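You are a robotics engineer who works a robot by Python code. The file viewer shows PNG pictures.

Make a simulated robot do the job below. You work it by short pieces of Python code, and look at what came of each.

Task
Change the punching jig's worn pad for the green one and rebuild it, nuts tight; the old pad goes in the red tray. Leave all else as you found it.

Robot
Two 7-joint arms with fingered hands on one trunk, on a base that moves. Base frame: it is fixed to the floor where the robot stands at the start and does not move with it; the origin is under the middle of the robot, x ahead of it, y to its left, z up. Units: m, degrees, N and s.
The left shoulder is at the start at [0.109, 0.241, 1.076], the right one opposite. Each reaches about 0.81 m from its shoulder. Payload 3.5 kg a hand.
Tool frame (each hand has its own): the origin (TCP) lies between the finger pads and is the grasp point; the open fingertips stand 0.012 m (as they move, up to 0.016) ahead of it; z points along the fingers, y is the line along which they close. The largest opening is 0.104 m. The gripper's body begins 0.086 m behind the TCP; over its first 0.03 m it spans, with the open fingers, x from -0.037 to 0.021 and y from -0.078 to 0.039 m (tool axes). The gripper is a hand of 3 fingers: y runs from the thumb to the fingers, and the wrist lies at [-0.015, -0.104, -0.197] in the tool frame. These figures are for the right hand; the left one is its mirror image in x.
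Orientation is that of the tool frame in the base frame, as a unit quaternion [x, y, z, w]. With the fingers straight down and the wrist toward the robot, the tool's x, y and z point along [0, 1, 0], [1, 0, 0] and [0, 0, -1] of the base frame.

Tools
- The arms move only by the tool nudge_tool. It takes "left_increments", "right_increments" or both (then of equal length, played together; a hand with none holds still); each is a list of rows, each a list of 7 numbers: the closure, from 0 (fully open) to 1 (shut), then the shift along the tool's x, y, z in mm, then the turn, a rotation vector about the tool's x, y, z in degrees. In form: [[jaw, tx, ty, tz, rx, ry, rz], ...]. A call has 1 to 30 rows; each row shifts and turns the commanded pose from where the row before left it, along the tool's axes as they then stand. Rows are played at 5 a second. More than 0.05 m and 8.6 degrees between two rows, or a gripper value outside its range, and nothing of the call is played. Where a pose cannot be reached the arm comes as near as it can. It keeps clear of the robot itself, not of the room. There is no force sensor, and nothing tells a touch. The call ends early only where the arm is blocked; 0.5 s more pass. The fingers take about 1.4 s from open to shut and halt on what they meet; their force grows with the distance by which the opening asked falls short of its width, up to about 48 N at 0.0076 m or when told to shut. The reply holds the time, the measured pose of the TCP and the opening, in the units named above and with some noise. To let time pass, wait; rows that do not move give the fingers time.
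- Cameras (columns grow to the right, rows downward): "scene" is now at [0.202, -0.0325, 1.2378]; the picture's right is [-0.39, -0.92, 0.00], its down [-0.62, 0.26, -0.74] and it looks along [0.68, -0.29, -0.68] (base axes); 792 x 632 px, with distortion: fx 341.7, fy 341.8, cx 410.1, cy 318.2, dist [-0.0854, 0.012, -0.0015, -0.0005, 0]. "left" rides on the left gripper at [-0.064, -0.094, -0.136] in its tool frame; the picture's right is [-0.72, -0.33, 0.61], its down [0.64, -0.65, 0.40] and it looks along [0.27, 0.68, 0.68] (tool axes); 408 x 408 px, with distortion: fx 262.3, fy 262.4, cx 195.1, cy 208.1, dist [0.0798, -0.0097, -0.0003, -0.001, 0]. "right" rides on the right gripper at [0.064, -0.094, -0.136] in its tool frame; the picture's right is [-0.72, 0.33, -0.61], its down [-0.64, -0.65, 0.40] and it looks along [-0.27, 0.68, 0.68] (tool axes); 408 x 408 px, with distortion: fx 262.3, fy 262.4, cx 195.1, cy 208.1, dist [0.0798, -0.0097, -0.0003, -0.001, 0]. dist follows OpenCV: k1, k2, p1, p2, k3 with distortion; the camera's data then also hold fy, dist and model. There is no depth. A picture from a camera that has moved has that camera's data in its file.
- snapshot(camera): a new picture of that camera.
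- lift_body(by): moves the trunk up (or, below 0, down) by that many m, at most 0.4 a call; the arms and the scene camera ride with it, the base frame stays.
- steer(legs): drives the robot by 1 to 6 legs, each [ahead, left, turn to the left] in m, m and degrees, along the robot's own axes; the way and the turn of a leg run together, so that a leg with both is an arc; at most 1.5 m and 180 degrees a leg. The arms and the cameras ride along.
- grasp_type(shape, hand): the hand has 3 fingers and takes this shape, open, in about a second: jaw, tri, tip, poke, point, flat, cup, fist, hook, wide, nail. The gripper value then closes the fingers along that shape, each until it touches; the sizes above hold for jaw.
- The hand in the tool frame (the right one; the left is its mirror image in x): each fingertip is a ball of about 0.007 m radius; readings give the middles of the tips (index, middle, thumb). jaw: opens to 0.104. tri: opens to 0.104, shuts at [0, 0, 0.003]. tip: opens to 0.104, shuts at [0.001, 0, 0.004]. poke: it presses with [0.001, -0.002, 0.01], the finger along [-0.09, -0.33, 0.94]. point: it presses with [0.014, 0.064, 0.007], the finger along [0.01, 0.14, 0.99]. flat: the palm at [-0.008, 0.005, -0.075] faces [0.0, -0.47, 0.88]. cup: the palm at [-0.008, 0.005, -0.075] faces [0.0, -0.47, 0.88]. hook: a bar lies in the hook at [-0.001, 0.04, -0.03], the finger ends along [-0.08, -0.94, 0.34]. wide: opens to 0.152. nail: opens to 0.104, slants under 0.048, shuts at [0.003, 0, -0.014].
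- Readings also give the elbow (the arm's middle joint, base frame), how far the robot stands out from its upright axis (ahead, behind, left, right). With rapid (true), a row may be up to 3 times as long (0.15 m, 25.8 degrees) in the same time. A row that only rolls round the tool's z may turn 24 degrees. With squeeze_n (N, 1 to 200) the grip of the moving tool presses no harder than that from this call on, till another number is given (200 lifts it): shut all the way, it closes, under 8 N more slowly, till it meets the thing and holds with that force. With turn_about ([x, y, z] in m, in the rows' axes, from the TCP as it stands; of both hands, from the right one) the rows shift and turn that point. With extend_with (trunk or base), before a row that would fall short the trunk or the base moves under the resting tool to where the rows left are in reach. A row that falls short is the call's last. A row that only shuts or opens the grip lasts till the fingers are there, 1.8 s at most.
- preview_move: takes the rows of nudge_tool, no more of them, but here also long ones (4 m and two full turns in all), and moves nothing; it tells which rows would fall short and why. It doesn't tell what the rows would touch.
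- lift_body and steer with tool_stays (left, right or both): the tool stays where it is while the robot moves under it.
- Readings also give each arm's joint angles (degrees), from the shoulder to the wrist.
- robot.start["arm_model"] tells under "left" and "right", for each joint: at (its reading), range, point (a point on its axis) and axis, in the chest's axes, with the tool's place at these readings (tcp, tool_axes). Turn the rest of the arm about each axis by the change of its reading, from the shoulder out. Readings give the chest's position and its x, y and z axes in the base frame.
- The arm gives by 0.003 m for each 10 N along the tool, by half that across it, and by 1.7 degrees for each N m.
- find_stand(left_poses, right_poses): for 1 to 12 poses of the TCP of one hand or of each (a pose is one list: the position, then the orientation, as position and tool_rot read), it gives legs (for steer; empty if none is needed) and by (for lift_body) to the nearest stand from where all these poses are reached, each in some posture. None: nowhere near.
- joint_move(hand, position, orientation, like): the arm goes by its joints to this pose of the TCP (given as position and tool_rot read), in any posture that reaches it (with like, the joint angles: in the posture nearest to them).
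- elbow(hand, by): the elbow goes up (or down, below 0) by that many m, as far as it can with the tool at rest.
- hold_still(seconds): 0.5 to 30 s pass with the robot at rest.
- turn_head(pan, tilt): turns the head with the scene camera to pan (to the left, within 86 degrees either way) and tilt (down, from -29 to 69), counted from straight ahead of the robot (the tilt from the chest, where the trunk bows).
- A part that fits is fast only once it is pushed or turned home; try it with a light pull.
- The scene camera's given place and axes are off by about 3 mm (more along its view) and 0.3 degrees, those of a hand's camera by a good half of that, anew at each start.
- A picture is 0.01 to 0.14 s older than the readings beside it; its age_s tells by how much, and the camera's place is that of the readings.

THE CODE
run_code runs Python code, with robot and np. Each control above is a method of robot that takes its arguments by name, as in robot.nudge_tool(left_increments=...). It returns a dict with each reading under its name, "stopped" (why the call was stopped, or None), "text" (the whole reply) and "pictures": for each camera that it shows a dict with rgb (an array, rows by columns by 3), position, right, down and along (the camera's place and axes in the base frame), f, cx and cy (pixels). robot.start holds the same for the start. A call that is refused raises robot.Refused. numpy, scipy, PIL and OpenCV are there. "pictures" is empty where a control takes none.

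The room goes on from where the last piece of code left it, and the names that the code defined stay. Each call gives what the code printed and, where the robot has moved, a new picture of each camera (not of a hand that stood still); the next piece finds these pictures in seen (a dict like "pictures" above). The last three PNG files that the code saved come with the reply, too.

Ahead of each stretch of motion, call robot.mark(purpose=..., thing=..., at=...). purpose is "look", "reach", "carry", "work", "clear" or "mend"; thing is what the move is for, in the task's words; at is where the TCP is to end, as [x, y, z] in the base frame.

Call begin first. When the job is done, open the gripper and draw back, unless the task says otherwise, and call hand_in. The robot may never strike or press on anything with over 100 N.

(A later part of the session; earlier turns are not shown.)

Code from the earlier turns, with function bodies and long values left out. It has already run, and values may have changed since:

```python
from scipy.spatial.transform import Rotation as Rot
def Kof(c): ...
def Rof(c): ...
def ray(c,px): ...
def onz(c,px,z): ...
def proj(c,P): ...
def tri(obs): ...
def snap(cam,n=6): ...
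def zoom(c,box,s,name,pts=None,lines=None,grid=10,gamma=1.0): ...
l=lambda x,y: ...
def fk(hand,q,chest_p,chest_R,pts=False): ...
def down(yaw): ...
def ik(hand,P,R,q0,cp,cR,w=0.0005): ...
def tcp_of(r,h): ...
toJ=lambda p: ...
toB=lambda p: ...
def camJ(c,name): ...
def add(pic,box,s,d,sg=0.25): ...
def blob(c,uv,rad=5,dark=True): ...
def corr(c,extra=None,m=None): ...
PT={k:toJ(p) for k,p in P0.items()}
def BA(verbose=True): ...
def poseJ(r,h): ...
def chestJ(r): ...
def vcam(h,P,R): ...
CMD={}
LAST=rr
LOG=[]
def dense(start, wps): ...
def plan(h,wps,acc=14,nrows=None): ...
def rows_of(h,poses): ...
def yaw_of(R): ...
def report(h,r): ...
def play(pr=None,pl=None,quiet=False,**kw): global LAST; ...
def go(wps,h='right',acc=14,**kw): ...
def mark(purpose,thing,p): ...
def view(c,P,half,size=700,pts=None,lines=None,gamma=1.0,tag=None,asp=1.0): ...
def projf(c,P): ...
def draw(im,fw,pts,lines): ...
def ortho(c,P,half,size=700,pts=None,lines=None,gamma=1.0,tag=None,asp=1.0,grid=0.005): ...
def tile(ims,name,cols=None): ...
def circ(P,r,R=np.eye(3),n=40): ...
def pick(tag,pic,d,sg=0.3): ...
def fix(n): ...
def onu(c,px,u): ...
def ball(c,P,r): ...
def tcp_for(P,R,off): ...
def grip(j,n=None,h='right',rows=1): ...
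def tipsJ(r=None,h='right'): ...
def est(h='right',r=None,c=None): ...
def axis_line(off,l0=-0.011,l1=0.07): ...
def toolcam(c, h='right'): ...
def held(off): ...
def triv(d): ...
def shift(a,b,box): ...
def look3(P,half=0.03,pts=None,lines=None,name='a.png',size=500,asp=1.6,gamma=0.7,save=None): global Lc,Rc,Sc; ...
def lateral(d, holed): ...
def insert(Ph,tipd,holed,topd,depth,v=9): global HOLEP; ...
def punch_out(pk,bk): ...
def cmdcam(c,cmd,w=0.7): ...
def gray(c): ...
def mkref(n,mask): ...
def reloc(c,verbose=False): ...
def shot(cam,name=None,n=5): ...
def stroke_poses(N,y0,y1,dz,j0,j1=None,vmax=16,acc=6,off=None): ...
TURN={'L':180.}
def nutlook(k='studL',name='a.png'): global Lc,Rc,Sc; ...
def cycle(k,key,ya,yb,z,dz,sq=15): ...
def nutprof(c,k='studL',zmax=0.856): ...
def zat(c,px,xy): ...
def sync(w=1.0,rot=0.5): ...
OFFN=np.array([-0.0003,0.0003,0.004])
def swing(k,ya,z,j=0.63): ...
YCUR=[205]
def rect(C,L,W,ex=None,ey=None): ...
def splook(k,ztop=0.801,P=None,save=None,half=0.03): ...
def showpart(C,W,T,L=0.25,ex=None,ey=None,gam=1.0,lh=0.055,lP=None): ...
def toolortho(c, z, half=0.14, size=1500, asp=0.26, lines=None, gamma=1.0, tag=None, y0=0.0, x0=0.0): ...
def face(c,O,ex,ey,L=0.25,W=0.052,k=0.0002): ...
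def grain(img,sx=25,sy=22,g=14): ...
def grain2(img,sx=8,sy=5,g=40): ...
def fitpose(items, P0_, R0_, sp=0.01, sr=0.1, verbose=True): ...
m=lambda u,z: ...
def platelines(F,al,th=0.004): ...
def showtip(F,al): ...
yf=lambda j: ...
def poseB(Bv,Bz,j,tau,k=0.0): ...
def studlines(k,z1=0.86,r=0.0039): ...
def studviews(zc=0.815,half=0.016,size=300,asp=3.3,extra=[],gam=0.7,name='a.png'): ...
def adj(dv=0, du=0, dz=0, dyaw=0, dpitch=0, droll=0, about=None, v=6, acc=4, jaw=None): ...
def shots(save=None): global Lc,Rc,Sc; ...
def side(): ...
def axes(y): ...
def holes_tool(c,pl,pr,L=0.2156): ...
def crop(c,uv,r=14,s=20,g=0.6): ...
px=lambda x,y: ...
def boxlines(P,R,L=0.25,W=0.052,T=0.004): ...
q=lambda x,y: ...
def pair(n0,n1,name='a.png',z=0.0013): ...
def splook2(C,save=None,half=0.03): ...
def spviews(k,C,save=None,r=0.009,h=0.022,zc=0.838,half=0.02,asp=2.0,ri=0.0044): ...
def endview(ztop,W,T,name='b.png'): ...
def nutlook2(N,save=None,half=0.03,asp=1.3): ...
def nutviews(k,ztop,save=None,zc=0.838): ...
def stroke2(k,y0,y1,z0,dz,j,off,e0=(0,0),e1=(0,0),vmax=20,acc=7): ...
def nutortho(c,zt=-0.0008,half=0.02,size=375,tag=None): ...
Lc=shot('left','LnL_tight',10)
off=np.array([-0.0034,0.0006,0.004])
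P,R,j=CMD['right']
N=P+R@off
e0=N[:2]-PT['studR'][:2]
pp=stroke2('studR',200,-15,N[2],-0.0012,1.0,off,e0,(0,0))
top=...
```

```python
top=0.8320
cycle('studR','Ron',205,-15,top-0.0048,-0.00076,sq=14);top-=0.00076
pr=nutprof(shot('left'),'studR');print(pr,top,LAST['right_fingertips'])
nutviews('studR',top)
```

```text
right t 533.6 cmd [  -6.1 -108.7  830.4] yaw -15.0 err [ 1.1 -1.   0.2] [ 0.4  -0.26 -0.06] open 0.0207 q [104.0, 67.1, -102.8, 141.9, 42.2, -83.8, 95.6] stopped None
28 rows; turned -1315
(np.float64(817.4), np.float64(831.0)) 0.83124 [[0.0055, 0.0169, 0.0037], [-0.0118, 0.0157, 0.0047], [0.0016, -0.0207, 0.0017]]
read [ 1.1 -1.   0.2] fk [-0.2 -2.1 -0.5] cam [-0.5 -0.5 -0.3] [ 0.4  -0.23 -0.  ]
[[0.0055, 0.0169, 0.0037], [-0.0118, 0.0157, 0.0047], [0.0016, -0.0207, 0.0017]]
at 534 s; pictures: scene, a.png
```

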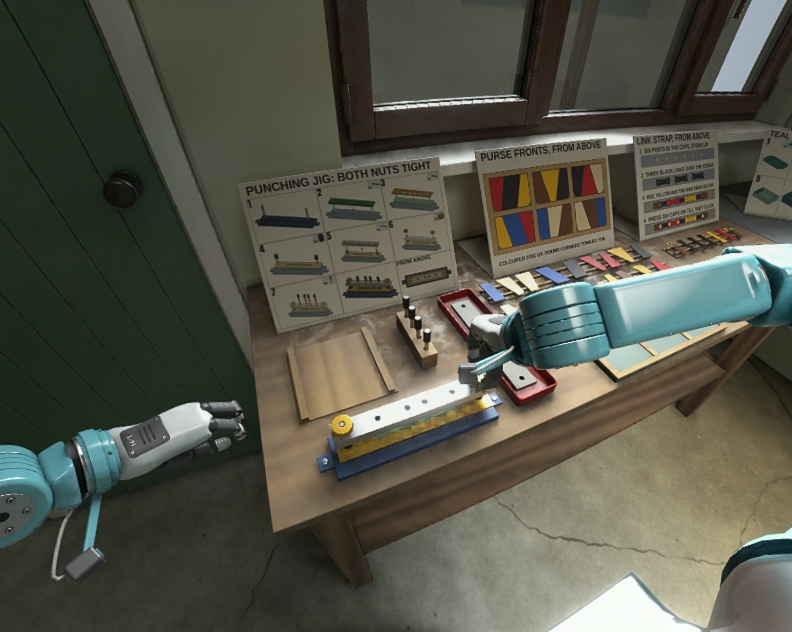

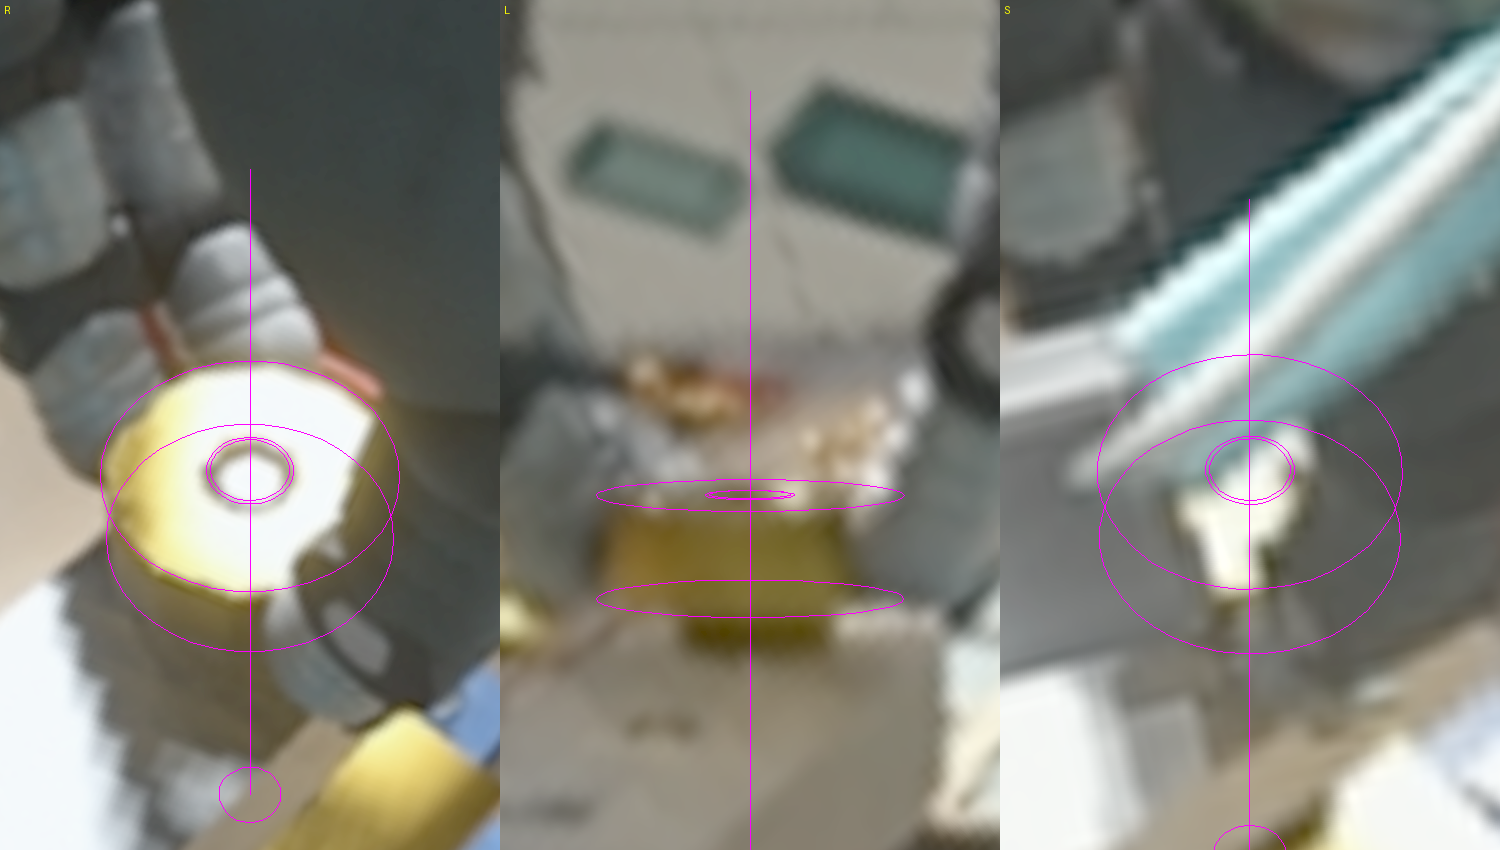

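```python
swing('studR',205,0.8262)
grip(1.0,27)
ims=[nutortho(shot('right',None,8),tag='205')]
def tstep(y1,dz=None,vmax=14):
    y0=YCUR[0];N=np.r_[PT['studR'][:2],(CMD['right'][0]+CMD['right'][1]@OFFN)[2]]
    dz=(y1-y0)/360*0.00125 if dz is None else dz
    r=play(stroke_poses(N,y0,y1,dz,1.0,vmax=vmax,acc=6));YCUR[0]=y1;TURN['Ron']+=y1-y0
    print('  turned',TURN['Ron'],r['right_fingertips'],nutprof(shot('left'),'studR'))
    ims.append(nutortho(shot('right',None,8),tag=str(y1)))
tstep(95,vmax=18)
tile(ims,'a.png')
```

```text
right t 537.8 cmd [  -5.5 -109.2  830.2] yaw -155.0 err [-2.  -1.4 -1.3] [0.05 0.1  0.25] open 0.0395 q [109.5, 38.9, -106.4, 94.9, 111.5, -108.8, -149.4] stopped None
right t 539.1 cmd [  -5.5 -109.2  830.2] yaw -155.0 err [-1.8 -2.7  0.3] [0.1  0.2  0.16] open 0.0234 q [109.6, 39.0, -106.4, 95.0, 111.6, -108.8, -149.2] stopped None
tips [[0.0053, 0.0154, 0.0042], [-0.0119, 0.0153, 0.0041], [0.0, -0.0233, 0.0029]]
right t 541.4 cmd [  -6.2 -109.4  829.8] yaw 95.0 err [-3.7  1.   0.1] [0.42 0.29 0.18] open 0.0181 q [109.5, 68.5, -106.3, 107.5, 123.8, -60.8, -68.9] stopped None
  turned -1425 [[0.0022, 0.0145, 0.0041], [-0.0111, 0.0147, 0.003], [0.0035, -0.0204, 0.0028]] (np.float64(812.0), np.float64(820.4))
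at 541 s; pictures: scene, right, a.png
```

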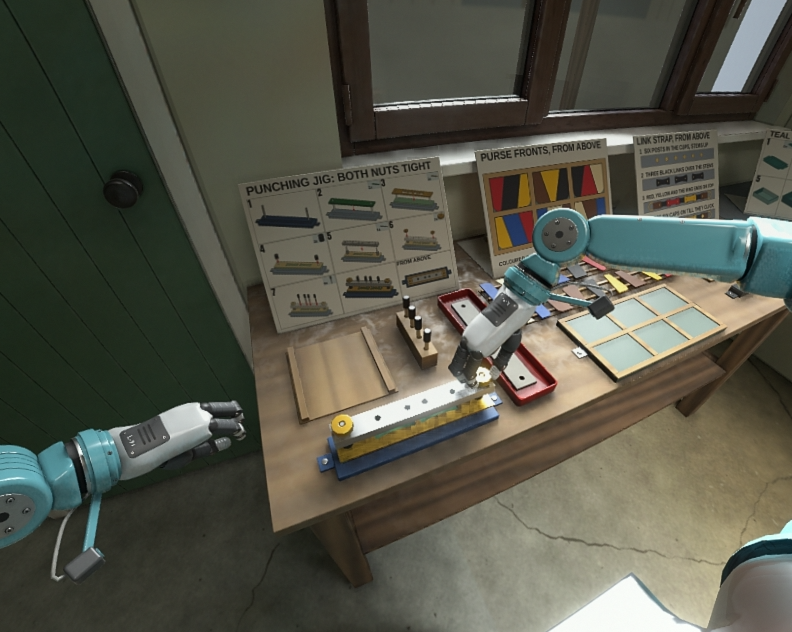

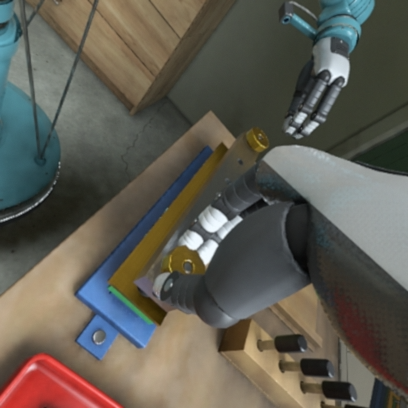

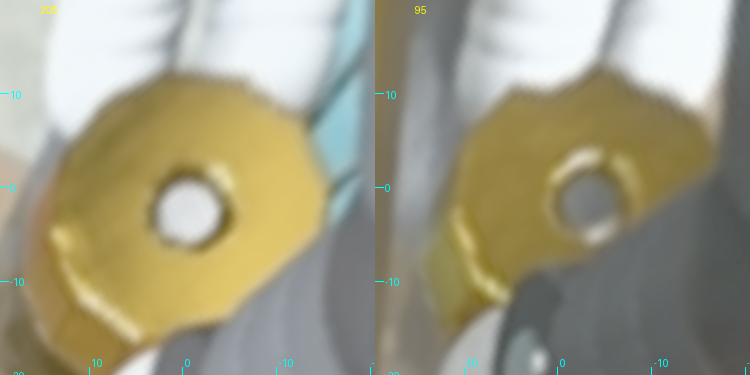

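```python
c=shot('right',None,10)
tile([ims[0].resize((700,700)) if hasattr(ims[0],'resize') else ims[0],nutortho(c,size=700,tag='95')],'b.png')
nutviews('studR',0.8305)
```

```text
read [-3.7  1.   0.1] fk [-2.5  0.9  1.6] cam [-1.3  0.7 -0. ] [0.32 0.3  0.02]
[[0.0022, 0.0145, 0.0041], [-0.0111, 0.0147, 0.003], [0.0035, -0.0204, 0.0028]]
at 541 s; pictures: b.png, a.png
```

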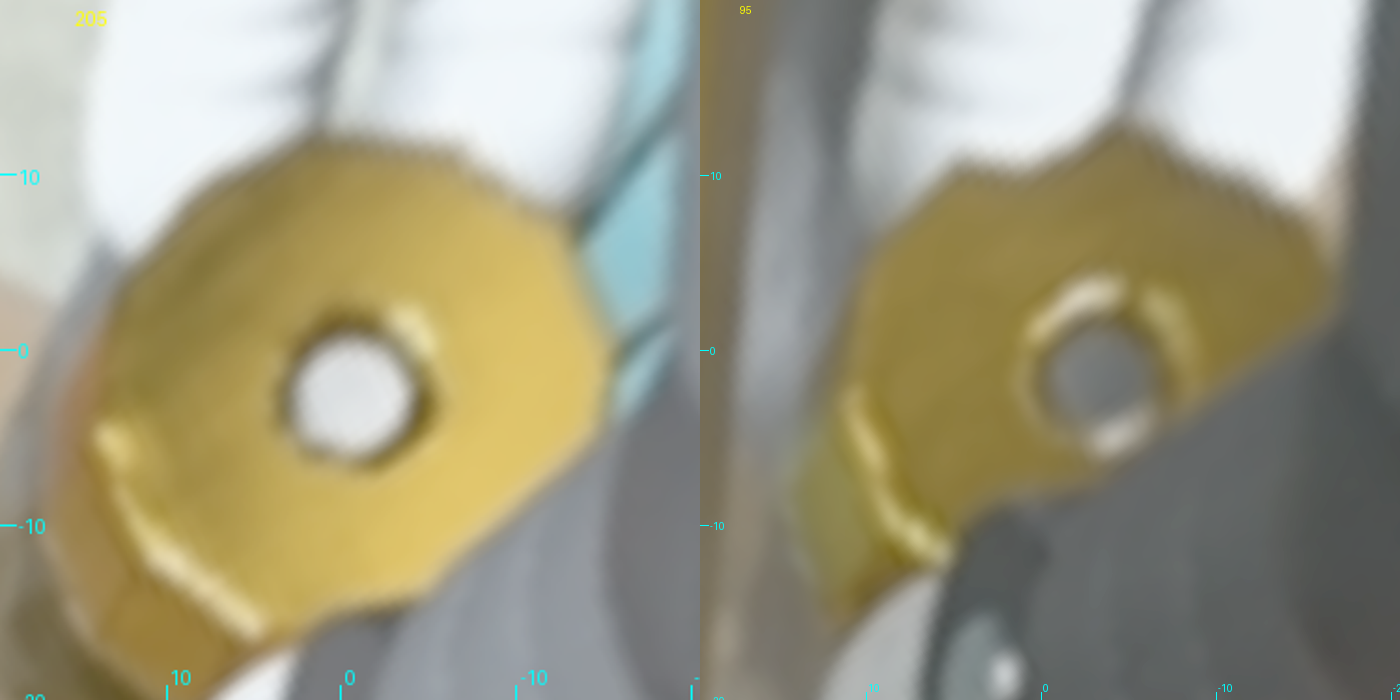

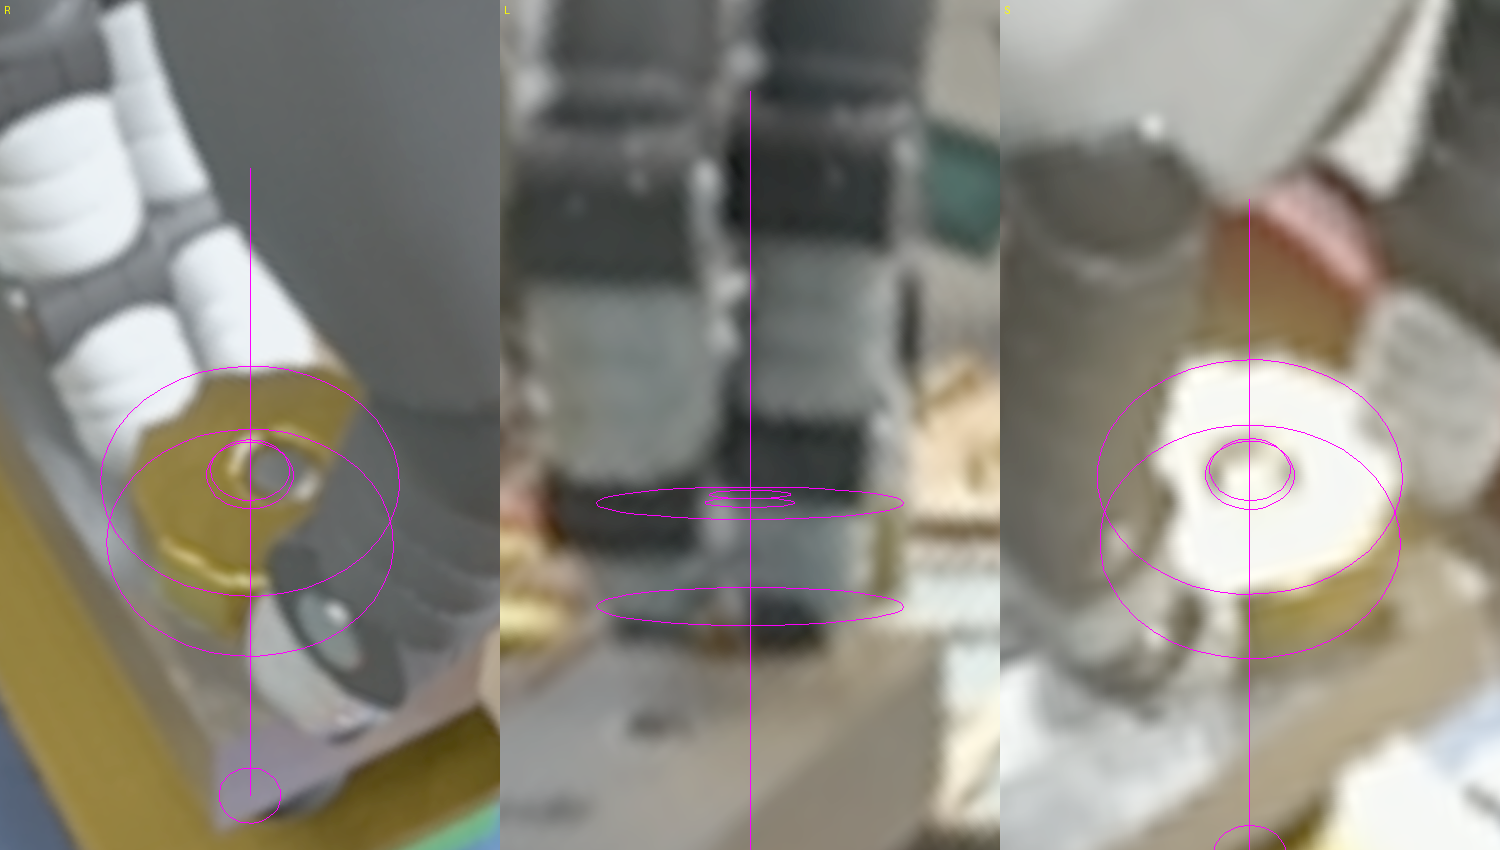

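```python
for h,cmd,r in LOG[-45:]:
    if h!='right':continue
    p,R,j=cmd
    yaw=np.degrees(np.arctan2(R[1,1],R[0,1]))
    print(round(r.get('time_s',r.get('time',0)) or 0,1),(p*1e3).round(1),round(yaw),j,'errtool',(R.T@(toJ(np.array(r['right_position']))-p)*1e3).round(1) if 'right_position' in r else list(r.keys()),(np.array(r['right_fingertips'])[:,:2]*1e3).round(1).tolist())
```

```text
0 [ -4.6  -0.6 814. ] -2 0.58 errtool [ 0.4  0.6 -0.2] [[6.0, 29.5], [-10.3, 29.3], [-1.0, -30.8]]
0 [ 59.5 119.3 773.7] 90 0.6 errtool [0.5 1.  0.4] [[5.6, 28.6], [-10.7, 27.9], [-0.8, -29.0]]
0 [ 59.8 119.3 754. ] 90 0.64 errtool [-0.1  1.1 -1.1] [[5.7, 25.0], [-10.5, 24.7], [0.5, -27.0]]
0 [ 59.8 119.3 754. ] 90 1.0 errtool [-0.3  1.  -0.8] [[6.4, 17.0], [-11.5, 16.7], [-1.1, -20.1]]
0 [ -2.9 104.9 851.5] -170 1.0 errtool [-0.1 -0.3 -0.2] [[6.1, 16.0], [-11.5, 16.7], [1.3, -19.9]]
0 [ -3.4 104.4 846.5] -170 1.0 errtool [-0.4  0.5  0.3] [[6.1, 16.0], [-11.0, 16.4], [0.3, -20.5]]
0 [ -4.  104.  834.2] -170 1.0 errtool [-1.4 -0.7 -1.2] [[6.1, 16.0], [-10.8, 16.6], [-0.6, -19.7]]
0 [ -2.3 107.4 832.8] -30 1.0 errtool [ 0.8  1.3 -1.6] [[6.7, 16.0], [-11.9, 15.9], [-0.6, -19.7]]
0 [ -3.2 106.8 833.3] -30 1.0 errtool [0.1 1.1 0.3] [[6.7, 17.3], [-11.6, 17.0], [0.0, -18.7]]
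0 [ -3.2 106.8 832.6] -30 1.0 errtool [-0.8  0.2 -0.7] [[6.0, 18.6], [-11.0, 17.2], [-0.8, -19.1]]
0 [ -3.2 106.8 831.8] -30 1.0 errtool [-1.4  0.3 -0.3] [[5.0, 18.0], [-11.4, 15.5], [-0.8, -19.1]]
0 [ -3.2 106.8 831.1] -30 1.0 errtool [ 0.1  0.1 -0.3] [[6.7, 17.7], [-11.4, 15.5], [-0.1, -20.1]]
0 [ -3.2 106.8 830.4] -30 1.0 errtool [ 0.5  1.8 -0.4] [[6.1, 17.1], [-12.0, 15.1], [1.3, -19.8]]
0 [ -2.8 106.1 830.7] -170 0.63 errtool [-0.2 -0.1  1.1] [[5.3, 25.4], [-11.7, 27.3], [0.5, -27.0]]
0 [ -2.8 106.1 830.7] -170 1.0 errtool [0.3 0.1 0.7] [[5.4, 18.0], [-11.2, 15.0], [-0.7, -18.3]]
0 [ -3.3 106.  830.4] 115 1.0 errtool [-0.  -0.1  0.4] [[5.6, 18.2], [-9.9, 16.0], [-1.3, -19.1]]
0 [ -3.5 106.2 830.3] 70 1.0 errtool [-0.7  0.1  0.5] [[5.6, 18.2], [-9.9, 16.0], [-0.1, -20.0]]
0 [ -3.5 106.5 830.1] 25 1.0 errtool [-0.8  0.1  0.4] [[5.6, 18.2], [-11.7, 15.6], [-0.3, -18.4]]
0 [ -3.5 106.7 830.1] 5 1.0 errtool [-0.5  0.2  0.5] [[5.6, 18.2], [-11.7, 15.6], [-0.3, -18.4]]
0 [ -3.3 106.8 830. ] -15 1.0 errtool [ 0.1 -1.3  1.4] [[5.0, 17.4], [-11.7, 15.6], [-0.2, -18.0]]
0 [ -3.2 106.8 829.9] -30 1.0 errtool [ 0.  -1.4  1.3] [[5.0, 17.4], [-11.7, 15.6], [-2.6, -17.8]]
0 [ -3.5 106.3 830. ] 60 0.63 errtool [-0.2 -0.9  2. ] [[6.5, 26.6], [-11.7, 26.2], [-0.5, -27.1]]
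0 [ -3.5 106.3 830. ] 60 1.0 errtool [ 0.4 -0.7  1.9] [[6.3, 18.7], [-12.0, 16.3], [-0.9, -18.1]]
0 [ -3.6 106.4 830. ] 45 1.0 errtool [0.3 0.8 0. ] [[4.9, 18.1], [-9.2, 16.4], [-3.1, -17.7]]
0 [ -3.5 106.5 830. ] 33 1.0 errtool [-0.2  0.9 -0.1] [[3.8, 16.9], [-9.2, 16.4], [-3.9, -17.9]]
0 [ -3.5 106.6 830. ] 21 1.0 errtool [-1.   0.7  0.2] [[4.5, 18.5], [-9.2, 16.4], [-3.4, -18.3]]
0 [ -3.5 106.6 830. ] 8 1.0 errtool [-3.  -0.6  0.8] [[4.9, 18.7], [-13.6, 13.0], [-2.2, -17.2]]
0 [ -3.4 106.7 830. ] -5 1.0 errtool [-9.7 -1.6  1.3] [[12.1, 19.0], [-11.7, 6.5], [0.1, -16.3]]
0 [ -3.3 106.8 830. ] -18 1.0 errtool [-8.2  0.3  2.2] [[9.2, 18.1], [-10.6, 5.4], [-8.0, -11.3]]
0 [ -3.3 106.8 830. ] -18 0.58 errtool [-1.4 -0.6 -0.6] [[6.3, 29.3], [-11.7, 29.7], [-1.3, -30.4]]
0 [  57.5 -110.   773.7] 90 0.6 errtool [ 0.5 -0.9  1.7] [[7.0, 28.0], [-11.1, 28.2], [-0.2, -28.3]]
0 [  57.7 -109.6  754.7] 90 0.64 errtool [ 1.9 -2.2  0.4] [[6.9, 26.3], [-12.4, 26.8], [0.2, -26.3]]
0 [  57.7 -109.6  754.7] 90 1.0 errtool [ 2.  -2.1  0.2] [[5.6, 16.6], [-11.2, 18.8], [0.1, -18.8]]
0 [  -5.7 -110.3  850.7] -160 1.0 errtool [1.1 2.  0.2] [[7.3, 15.6], [-11.5, 17.9], [0.1, -18.8]]
0 [  -3.3 -112.4  846.9] -160 1.0 errtool [ 0.9  1.3 -0.3] [[7.3, 15.6], [-11.5, 17.9], [0.8, -19.8]]
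0 [  -3.6 -112.2  834.6] -160 1.0 errtool [ 0.7  0.9 -0.7] [[6.9, 15.3], [-11.5, 17.9], [0.3, -18.7]]
0 [  -5.6 -105.6  833.4] -15 1.0 errtool [-0.9 -0.4 -1. ] [[7.4, 15.8], [-10.5, 18.7], [1.4, -18.5]]
0 [  -6.1 -108.7  833.4] -15 1.0 errtool [-1.1  1.4 -0.5] [[5.8, 17.2], [-12.4, 16.0], [1.2, -19.3]]
0 [  -6.1 -108.7  832.6] -15 1.0 errtool [-1.2 -0.  -1.2] [[6.3, 19.0], [-10.2, 16.2], [2.0, -18.2]]
0 [  -6.1 -108.7  831.9] -15 1.0 errtool [-0.6  1.7 -0.2] [[6.9, 16.6], [-10.2, 16.2], [0.2, -19.5]]
0 [  -6.1 -108.7  831.1] -15 1.0 errtool [-0.   0.8 -1. ] [[5.5, 16.9], [-10.9, 15.3], [2.8, -21.0]]
0 [  -6.1 -108.7  830.4] -15 1.0 errtool [-0.7  1.3 -0.2] [[5.5, 16.9], [-11.8, 15.7], [1.6, -20.7]]
0 [  -5.5 -109.2  830.2] -155 0.63 errtool [0.5 2.4 1.3] [[5.0, 26.2], [-11.4, 25.1], [0.7, -27.5]]
0 [  -5.5 -109.2  830.2] -155 1.0 errtool [ 1.7  2.8 -0.3] [[5.3, 15.4], [-11.9, 15.3], [0.0, -23.3]]
0 [  -6.2 -109.4  829.8] 95 1.0 errtool [ 3.6  1.3 -0.1] [[2.2, 14.5], [-11.1, 14.7], [3.5, -20.4]]
at 541 s; pictures: none, as the robot has not moved
```

```python
swing('studR',146,0.8260)
c=shot('right',None,8);ims=[nutortho(c,tag='146',size=500)];tile(ims,'b.png')
nutviews('studR',0.8305)
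```

```text
right t 543.9 cmd [  -5.8 -109.5  830. ] yaw 146.0 err [-2.3 -1.5 -1.2] [0.06 0.32 0.27] open 0.039 q [108.5, 51.2, -105.4, 91.5, 127.7, -90.2, -110.4] stopped None
read [-2.3 -1.5 -1.2] fk [-2.  -2.9 -0.9] cam [ 0.7 -0.7 -0.7] [-0.15  0.29  0.34]
[[0.0065, 0.0259, 0.0037], [-0.0118, 0.0256, 0.0035], [0.0003, -0.027, 0.0024]]
at 544 s; pictures: scene, right, b.png, a.png
```

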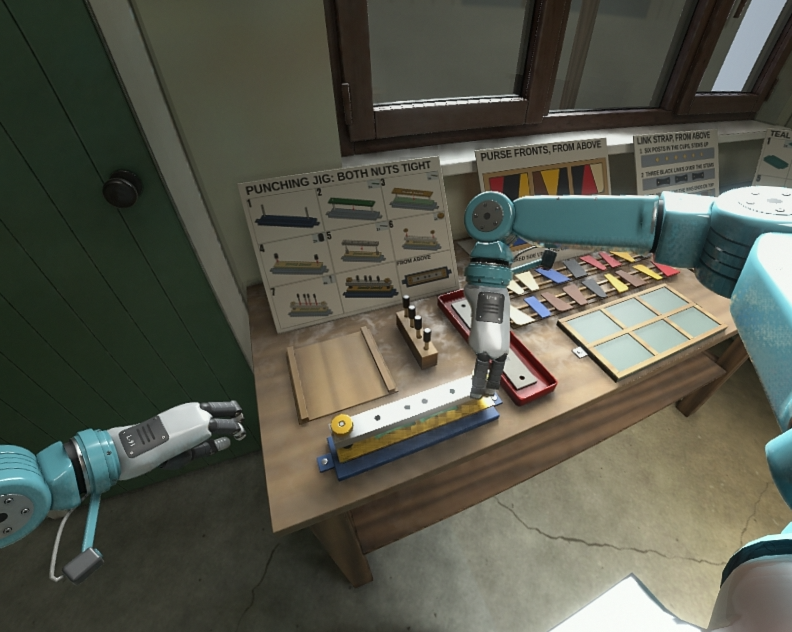

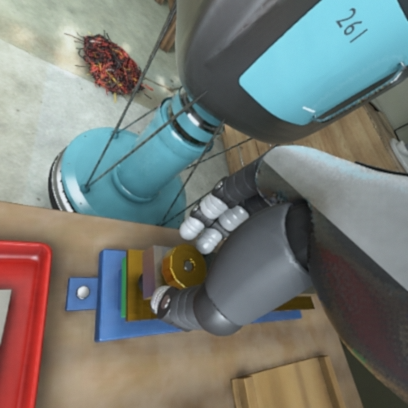

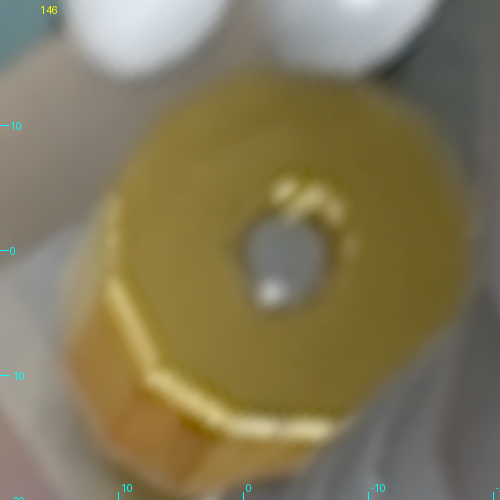

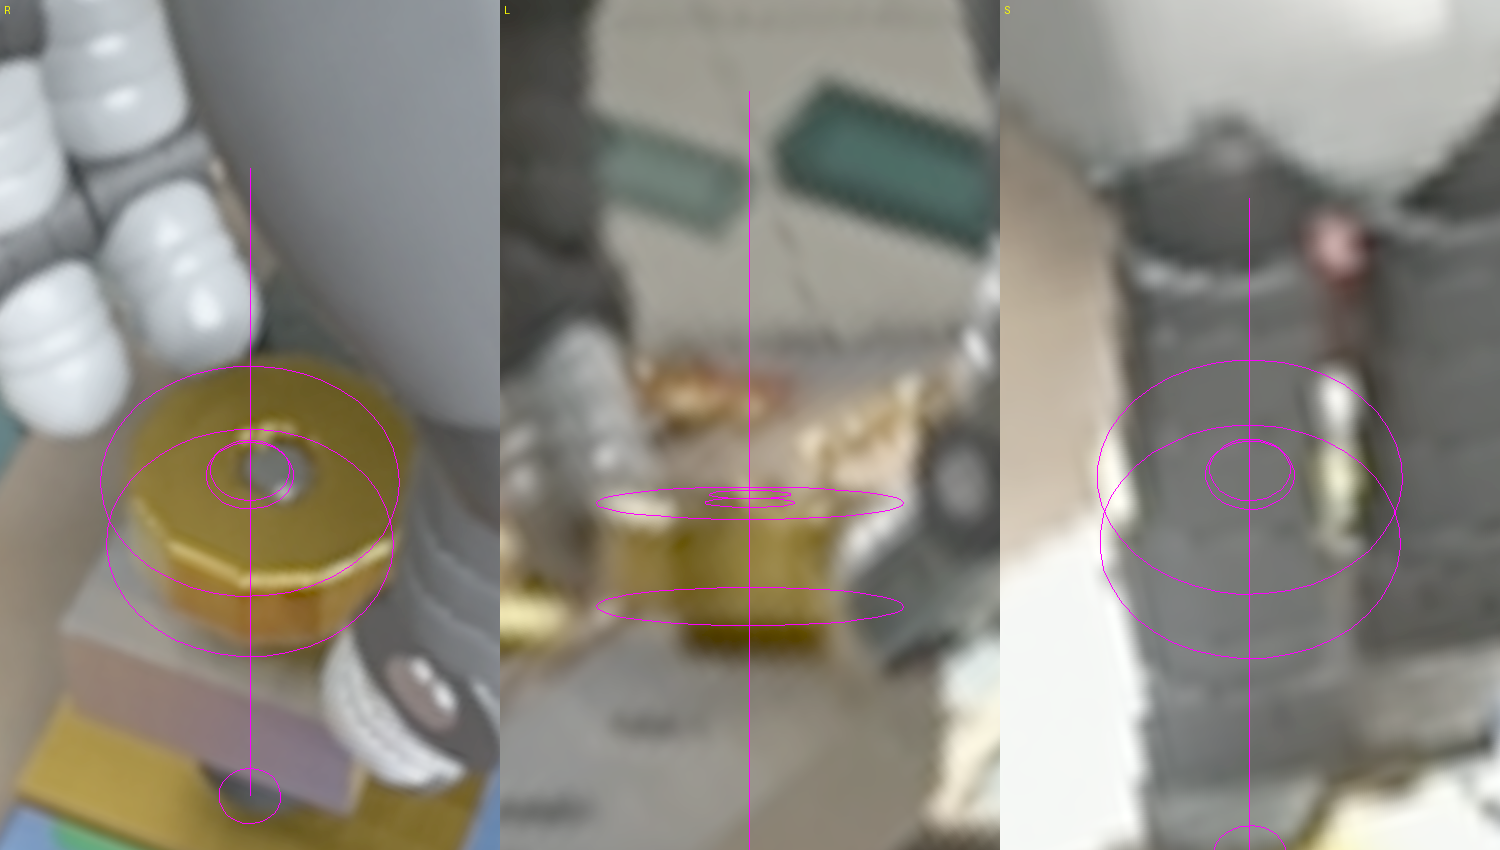

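```python
P,R,j=CMD['right'];d=R@np.array([-0.0027,-0.0004,0]);d[2]=0.0006;print(d)
play([(P+d,R,j),(P+d,R,j)])
tile([nutortho(shot('right',None,8),tag='146 open',size=500)],'b.png')
```

```text
[0.0018 0.002  0.0006]
right t 544.7 cmd [  -4.  -107.4  830.6] yaw 146.0 err [-2.9 -1.8 -0.6] [0.13 0.22 0.16] open 0.039 q [108.4, 50.8, -105.2, 91.2, 127.7, -90.1, -110.1] stopped None
at 545 s; pictures: scene, b.png
```

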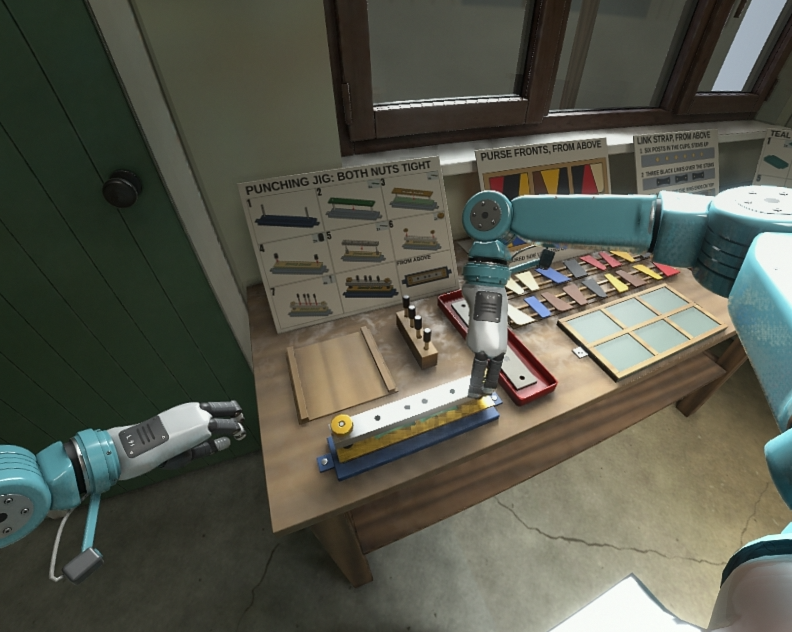

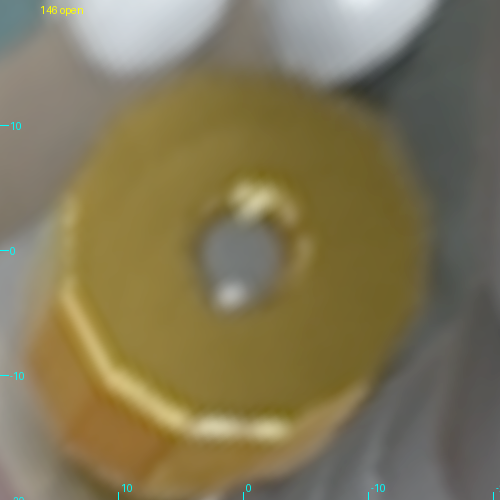

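```python
r=grip(1.0,28)
ims=[nutortho(shot('right',None,8),tag='146')]
EC=[(CMD['right'][0]+CMD['right'][1]@OFFN)[:2]-PT['studR'][:2]]
def tstep(y1,e1=None,vmax=14):
    y0=YCUR[0];z=(CMD['right'][0]+CMD['right'][1]@OFFN)[2];e0=EC[0];e1=e0 if e1 is None else np.array(e1)*1e-3
    r=play(stroke2('studR',y0,y1,z,(y1-y0)/360*0.00125,1.0,OFFN,e0,e1,vmax=vmax,acc=6));YCUR[0]=y1;TURN['Ron']+=y1-y0;EC[0]=e1
    p,R=poseJ(r,'right')
    print('  turned',TURN['Ron'],(np.array(r['right_fingertips'])*1e3).tolist(),'errtool',(R.T@(p-CMD['right'][0])*1e3).round(1))
    ims.append(nutortho(shot('right',None,8),tag=str(y1)))
tstep(100,(1.0,1.0))
tile(ims,'a.png')
```

```text
right t 545.8 cmd [  -4.  -107.4  830.6] yaw 146.0 err [-3.1 -1.8 -0.9] [0.13 0.22 0.16] open 0.02 q [108.4, 50.8, -105.2, 91.3, 127.7, -90.1, -110.1] stopped None
tips [[0.0051, 0.0178, 0.0039], [-0.0107, 0.0147, 0.004], [0.0001, -0.0198, 0.0029]]
right t 547.4 cmd [  -5.1 -108.4  830.4] yaw 100.0 err [-1.5 -0.8 -0.8] [ 0.13 -0.09  0.22] open 0.0181 q [109.8, 66.8, -106.2, 105.1, 125.6, -64.2, -74.1] stopped None
  turned -1471 [[4.5, 17.8, 4.2], [-11.5, 16.1, 3.3], [-1.2, -18.2, 3.3]] errtool [ 1.6 -0.6  0.8]
at 547 s; pictures: scene, right, a.png
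```

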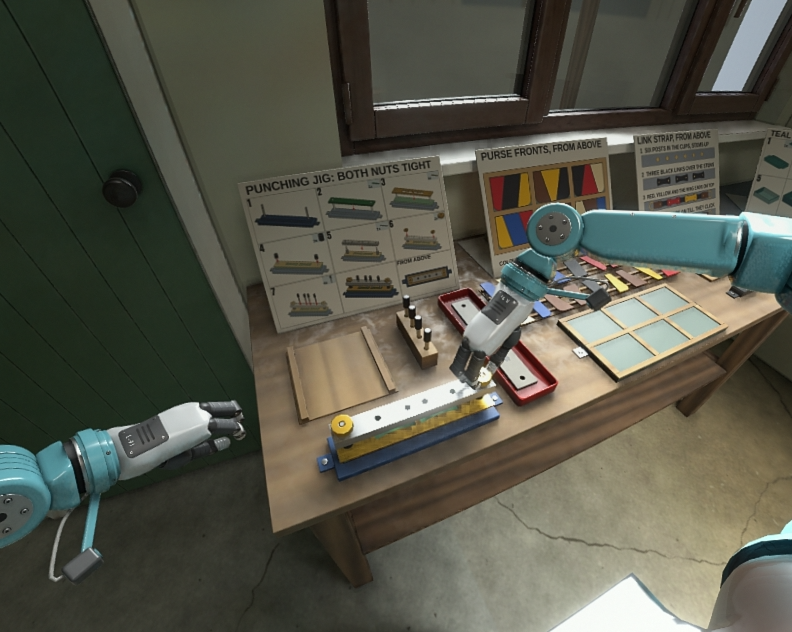

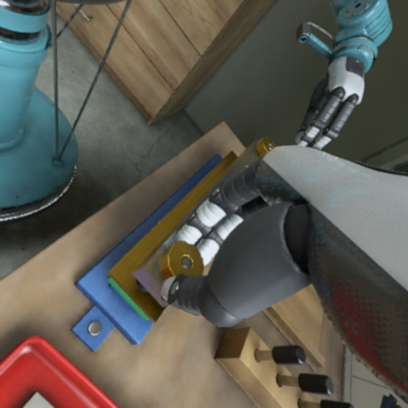

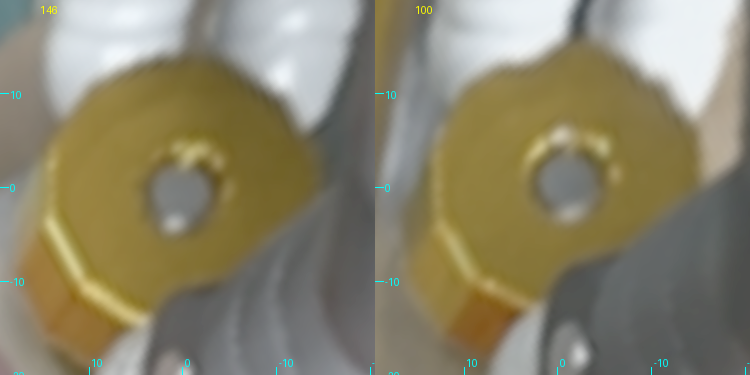

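```python
tstep(70,(0.5,0.8))
def resist():
    r=LAST;p,R=poseJ(r,'right');e=R.T@(p-CMD['right'][0])*1e3;t=np.array(r['right_fingertips'])*1e3
    return e[0]<-2.5 or t[1,1]<13.3 or t[2,0]<-2.6
if not resist(): tstep(50,(0.3,0.8))
tile(ims,'a.png')
```

```text
right t 548.7 cmd [  -5.8 -108.4  830.3] yaw 70.0 err [-0.6 -1.  -0.7] [ 0.11 -0.01  0.5 ] open 0.0183 q [115.5, 75.7, -112.0, 118.2, 109.8, -47.3, -39.0] stopped None
  turned -1501 [[4.5, 17.8, 4.2], [-11.5, 16.1, 3.3], [-0.3, -17.5, 2.9]] errtool [ 0.3 -1.1  0.7]
right t 550.0 cmd [  -6.  -108.3  830.3] yaw 50.0 err [-1.2 -0.7 -0.8] [0.14 0.08 0.52] open 0.0184 q [116.2, 79.6, -113.0, 127.0, 87.8, -42.5, -4.7] stopped None
  turned -1521 [[5.8, 18.0, 3.9], [-12.200000000000001, 15.9, 4.4], [-3.4, -17.9, 1.9]] errtool [ 0.5 -1.3  0.8]
at 550 s; pictures: scene, right, a.png
```

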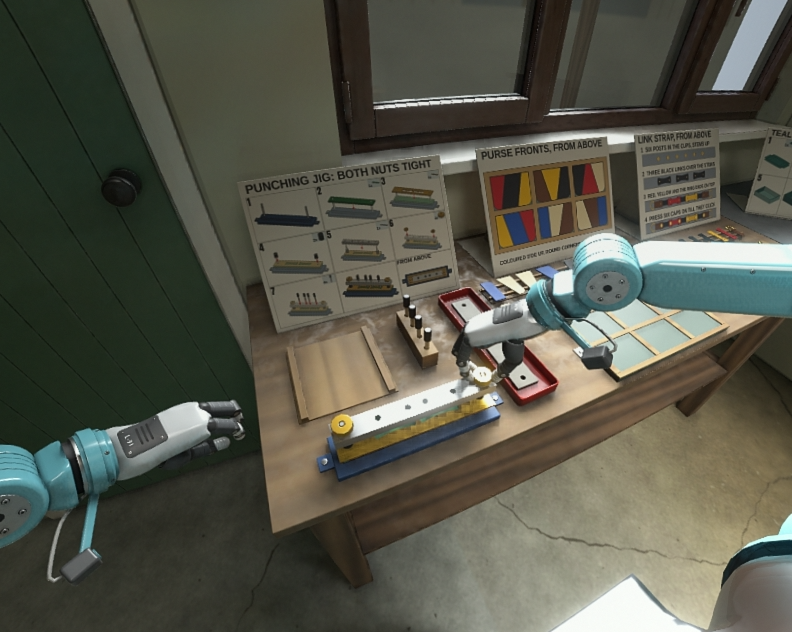

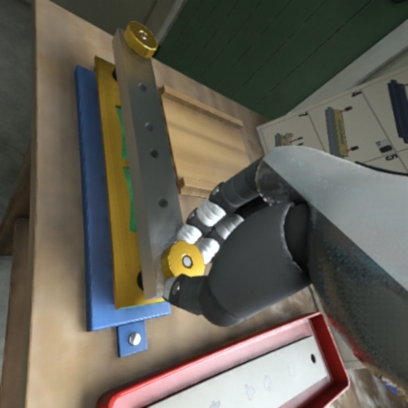

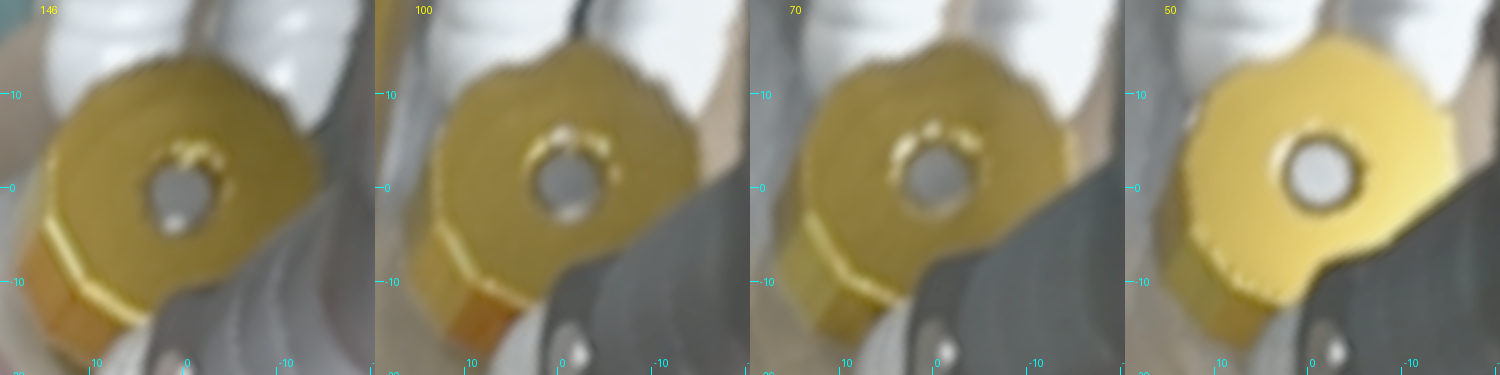

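```python
ims=ims[-1:]
def giving():
    r=LAST;p,R=poseJ(r,'right');e=R.T@(p-CMD['right'][0])*1e3;t=np.array(r['right_fingertips'])*1e3
    return e[0]<-2.5 or t[1,1]<13.3 or t[2,0]<-6.5
for y in (38,26,14):
    tstep(y,(0.3,0.8))
    if giving(): break
tile(ims,'a.png')
```

```text
right t 551.2 cmd [  -6.  -108.2  830.2] yaw 38.0 err [-0.8 -0.6 -0.6] [0.55 0.16 0.67] open 0.0188 q [115.3, 80.5, -112.4, 131.7, 72.8, -44.1, 18.1] stopped None
  turned -1533 [[3.9, 18.4, 4.5], [-12.200000000000001, 15.9, 4.4], [-3.4, -17.9, 1.9]] errtool [ 0.1 -1.   0.6]
right t 552.2 cmd [  -6.  -108.1  830.2] yaw 26.0 err [-0.8 -2.7 -0.2] [ 0.31 -0.15  0.46] open 0.0189 q [115.6, 79.7, -113.9, 135.7, 58.6, -48.5, 40.6] stopped None
  turned -1545 [[3.9, 18.4, 4.5], [-12.200000000000001, 15.9, 4.4], [-2.8, -17.5, 2.0]] errtool [-2.  -1.9  0.2]
right t 553.3 cmd [  -6.  -108.   830.1] yaw 14.0 err [ 0.7 -6.7 -1.5] [ 0.35 -0.09  0.03] open 0.017 q [113.6, 78.0, -112.3, 138.8, 49.3, -56.8, 59.5] stopped None
  turned -1557 [[12.5, 17.2, 4.4], [-10.8, 11.9, 1.3], [-1.8, -16.5, 1.8]] errtool [-6.6 -1.   1.5]
at 553 s; pictures: scene, right, a.png
```

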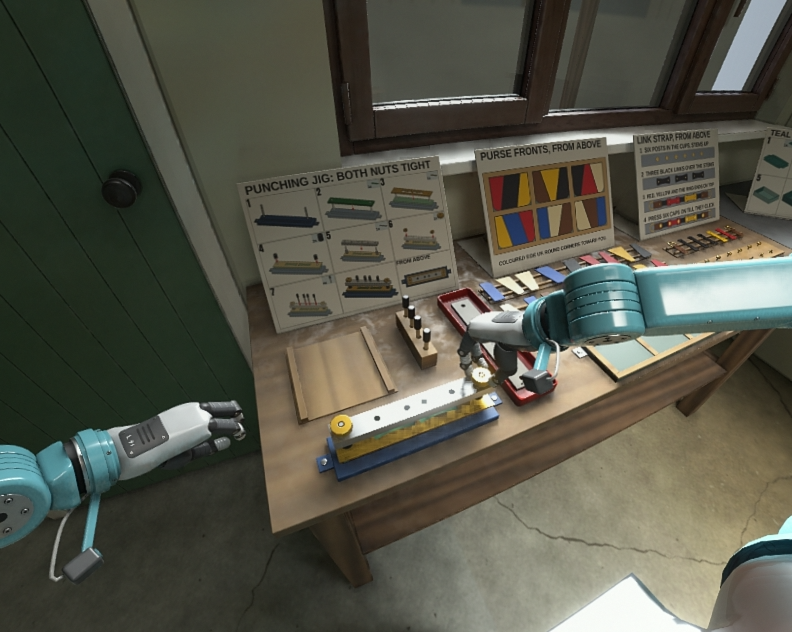

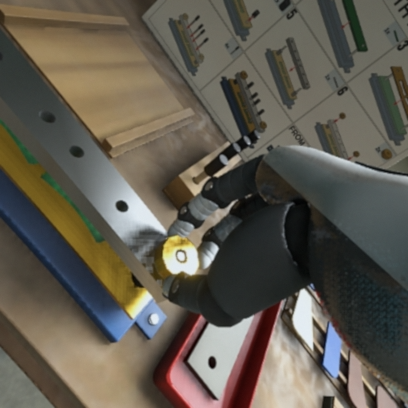

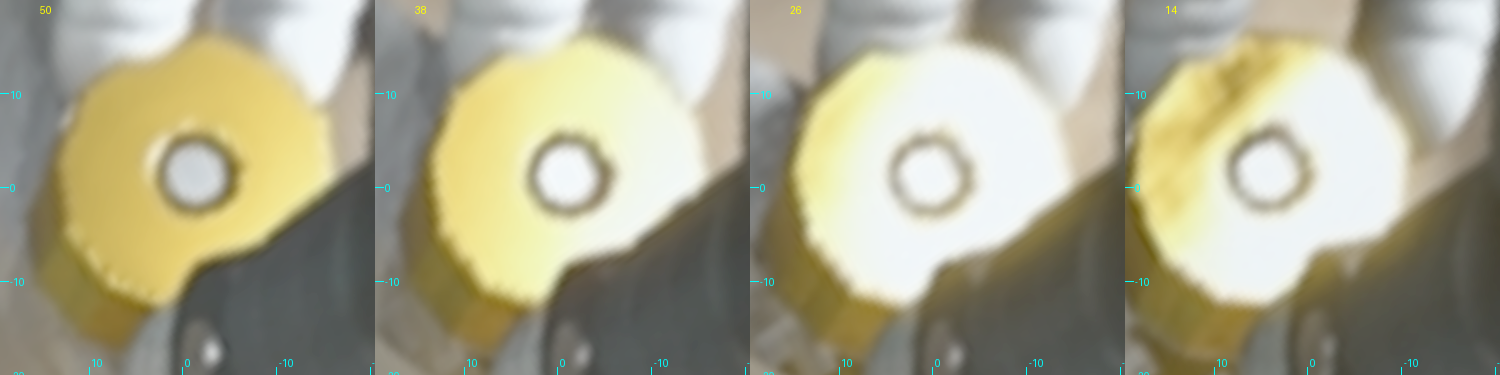

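```python
for i,(h,cmd,r) in enumerate(LOG):
    if h!='right':continue
    p,R,j=cmd
    if abs(abs(p[1])-0.108)<0.008 and abs(p[0]+0.004)<0.008 and 0.825<p[2]<0.84 and r['t']<250:
        pp,RR=poseJ(r,'right');a=Rot.from_matrix(RR@R.T).as_rotvec(degrees=True)
        print(i,r['t'],(p*1e3).round(1),round(yaw_of(R)),j,(R.T@(pp-p)*1e3).round(1),a[2].round(2),(np.array(r['right_fingertips'])[:,:2]*1e3).round(1).tolist(),r['right_opening'], [l for l in r['text'].split('\n') if 'squeez' in l.lower()][:1])
print(LAST['text'])
```

```text
26 54.7 [ -2.9 108.6 830.5] -20 0.62 [0.2 1.3 2. ] 0.01 [[6.0, 27.4], [-11.2, 26.7], [0.5, -28.6]] 0.0398 []
27 56.2 [ -2.9 108.6 830.5] -20 1.0 [2.4 0.6 1.2] 0.01 [[4.8, 16.6], [-10.7, 17.0], [1.3, -17.6]] 0.0193 []
28 60.0 [ -3.5 104.1 831.5] 160 1.0 [2.9 0.6 1.5] 0.01 [[3.9, 16.0], [-11.4, 17.9], [1.6, -16.6]] 0.0181 []
29 64.2 [ -2.9 107.4 831.5] -30 0.63 [ 1.   0.2 -0.1] -0.14 [[6.1, 26.3], [-12.1, 25.6], [0.2, -27.1]] 0.0385 []
30 68.9 [ -2.7 105.4 834.5] -170 1.0 [1.6 1.  2.1] 0.14 [[5.6, 15.5], [-11.0, 18.0], [0.5, -19.1]] 0.0205 []
31 77.5 [ -2.7 105.4 835. ] -170 1.0 [ 1.  -1.4  1.4] 0.14 [[6.6, 17.4], [-11.3, 18.0], [0.1, -18.1]] 0.0231 []
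32 85.9 [ -2.7 105.4 835.7] -170 1.0 [ 1.4 -1.3  2.4] -0.18 [[7.2, 16.4], [-11.7, 18.2], [0.1, -18.1]] 0.0208 []
33 94.4 [ -2.7 105.4 836.4] -170 1.0 [ 1.5 -1.2  1.2] -0.02 [[7.2, 16.4], [-10.0, 18.6], [0.0, -18.0]] 0.0202 []
34 103.2 [ -2.7 105.4 837.2] -170 1.0 [ 1.8 -0.9  1.8] -0.18 [[5.7, 16.5], [-10.9, 19.0], [0.2, -17.5]] 0.0213 []
35 111.7 [ -2.7 105.4 837.9] -170 1.0 [ 1.1 -1.6  1.3] -0.02 [[7.0, 17.2], [-11.1, 18.5], [-0.9, -17.7]] 0.0199 []
36 120.2 [ -2.7 105.4 838.7] -170 1.0 [ 1.3 -1.8  2.5] -0.02 [[7.0, 17.2], [-11.4, 19.9], [-1.3, -17.6]] 0.0214 []
42 134.0 [  -6.4 -108.1  830.5] 10 0.62 [-1.3 -0.9 -1. ] 0.14 [[5.1, 27.6], [-11.2, 26.3], [0.1, -28.0]] 0.0399 []
43 138.7 [  -5.3 -109.9  831.5] -160 1.0 [ 4.4  0.9 -1.5] 0.04 [[10.2, 10.0], [-11.9, 17.8], [3.5, -17.2]] 0.0172 []
44 142.7 [  -6.2 -108.7  831. ] 0 0.63 [-1.9 -0.4 -0.5] -0.49 [[5.4, 25.6], [-11.2, 27.8], [1.2, -26.7]] 0.0383 []
45 146.8 [  -5.5 -109.2  831.8] -155 1.0 [ 0.5  1.6 -0.4] 0.41 [[7.2, 17.0], [-11.0, 16.1], [0.4, -19.7]] 0.0217 []
46 155.1 [  -5.5 -109.2  832. ] -155 1.0 [ 0.6  0.6 -0.2] 0.41 [[6.6, 17.9], [-11.6, 17.2], [0.1, -18.6]] 0.023 []
47 162.9 [  -5.5 -109.2  832.7] -155 1.0 [ 0.   1.2 -0.3] -0.0 [[6.2, 17.9], [-11.6, 17.2], [0.9, -18.8]] 0.0244 []
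48 170.9 [  -5.5 -109.2  833.5] -155 1.0 [-0.4  0.4 -1.1] -0.0 [[6.0, 19.9], [-11.6, 17.2], [0.3, -19.2]] 0.0243 []
49 178.9 [  -5.5 -109.2  834.3] -155 1.0 [ 0.2 -0.4 -1.1] -0.16 [[5.7, 18.4], [-11.4, 16.8], [1.0, -18.7]] 0.0232 []
50 187.1 [  -5.5 -109.2  837.2] -155 1.0 [ 0.5  1.5 -1.1] 0.09 [[6.1, 18.0], [-11.3, 15.2], [-0.2, -20.4]] 0.0237 []
t: 553.3
left_position: [0.7393, 0.0205, 0.8153]
left_tool_rot: [0.967, 0.042, 0.145, 0.204]
left_opening: 0.0077
left_shape: jaw
left_fingertips: [[-0.0058, 0.0106, 0.0046], [0.0105, 0.0115, 0.0034], [0.0002, -0.0122, 0.0027]]
left_joint angles: [62.9, 58.8, -66.6, 120.1, 76.2, -26.1, -28.7]
left_elbow: [0.5671, 0.443, 0.9666]
right_position: [0.617, -0.3307, 0.8286]
right_tool_rot: [0.692, 0.722, 0.003, -0.001]
right_opening: 0.017
right_shape: jaw
right_fingertips: [[0.0125, 0.0172, 0.0044], [-0.0108, 0.0119, 0.0013], [-0.0018, -0.0165, 0.0018]]
right_joint angles: [113.6, 78.0, -112.3, 138.8, 49.3, -56.8, 59.5]
right_elbow: [0.3153, -0.5405, 1.0796]
right joints allow a turn about the tool's z of: [110.0, -220.0]
trunk travel left (down, up): [-0.175, 0.579]
robot x, y, heading: [0.2265, 0.0179, -11.6]
stands out: [0.529, 0.24, 0.555, 0.597]
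chest position: [0.3139, 0.0003, 1.081]
chest axes: [[0.9489, -0.1943, -0.2488], [0.2008, 0.9796, 0.0008], [0.2436, -0.0507, 0.9686]]
head pan, tilt: [-23.0, 42.6]
at 553 s; pictures: none, as the robot has not moved
```

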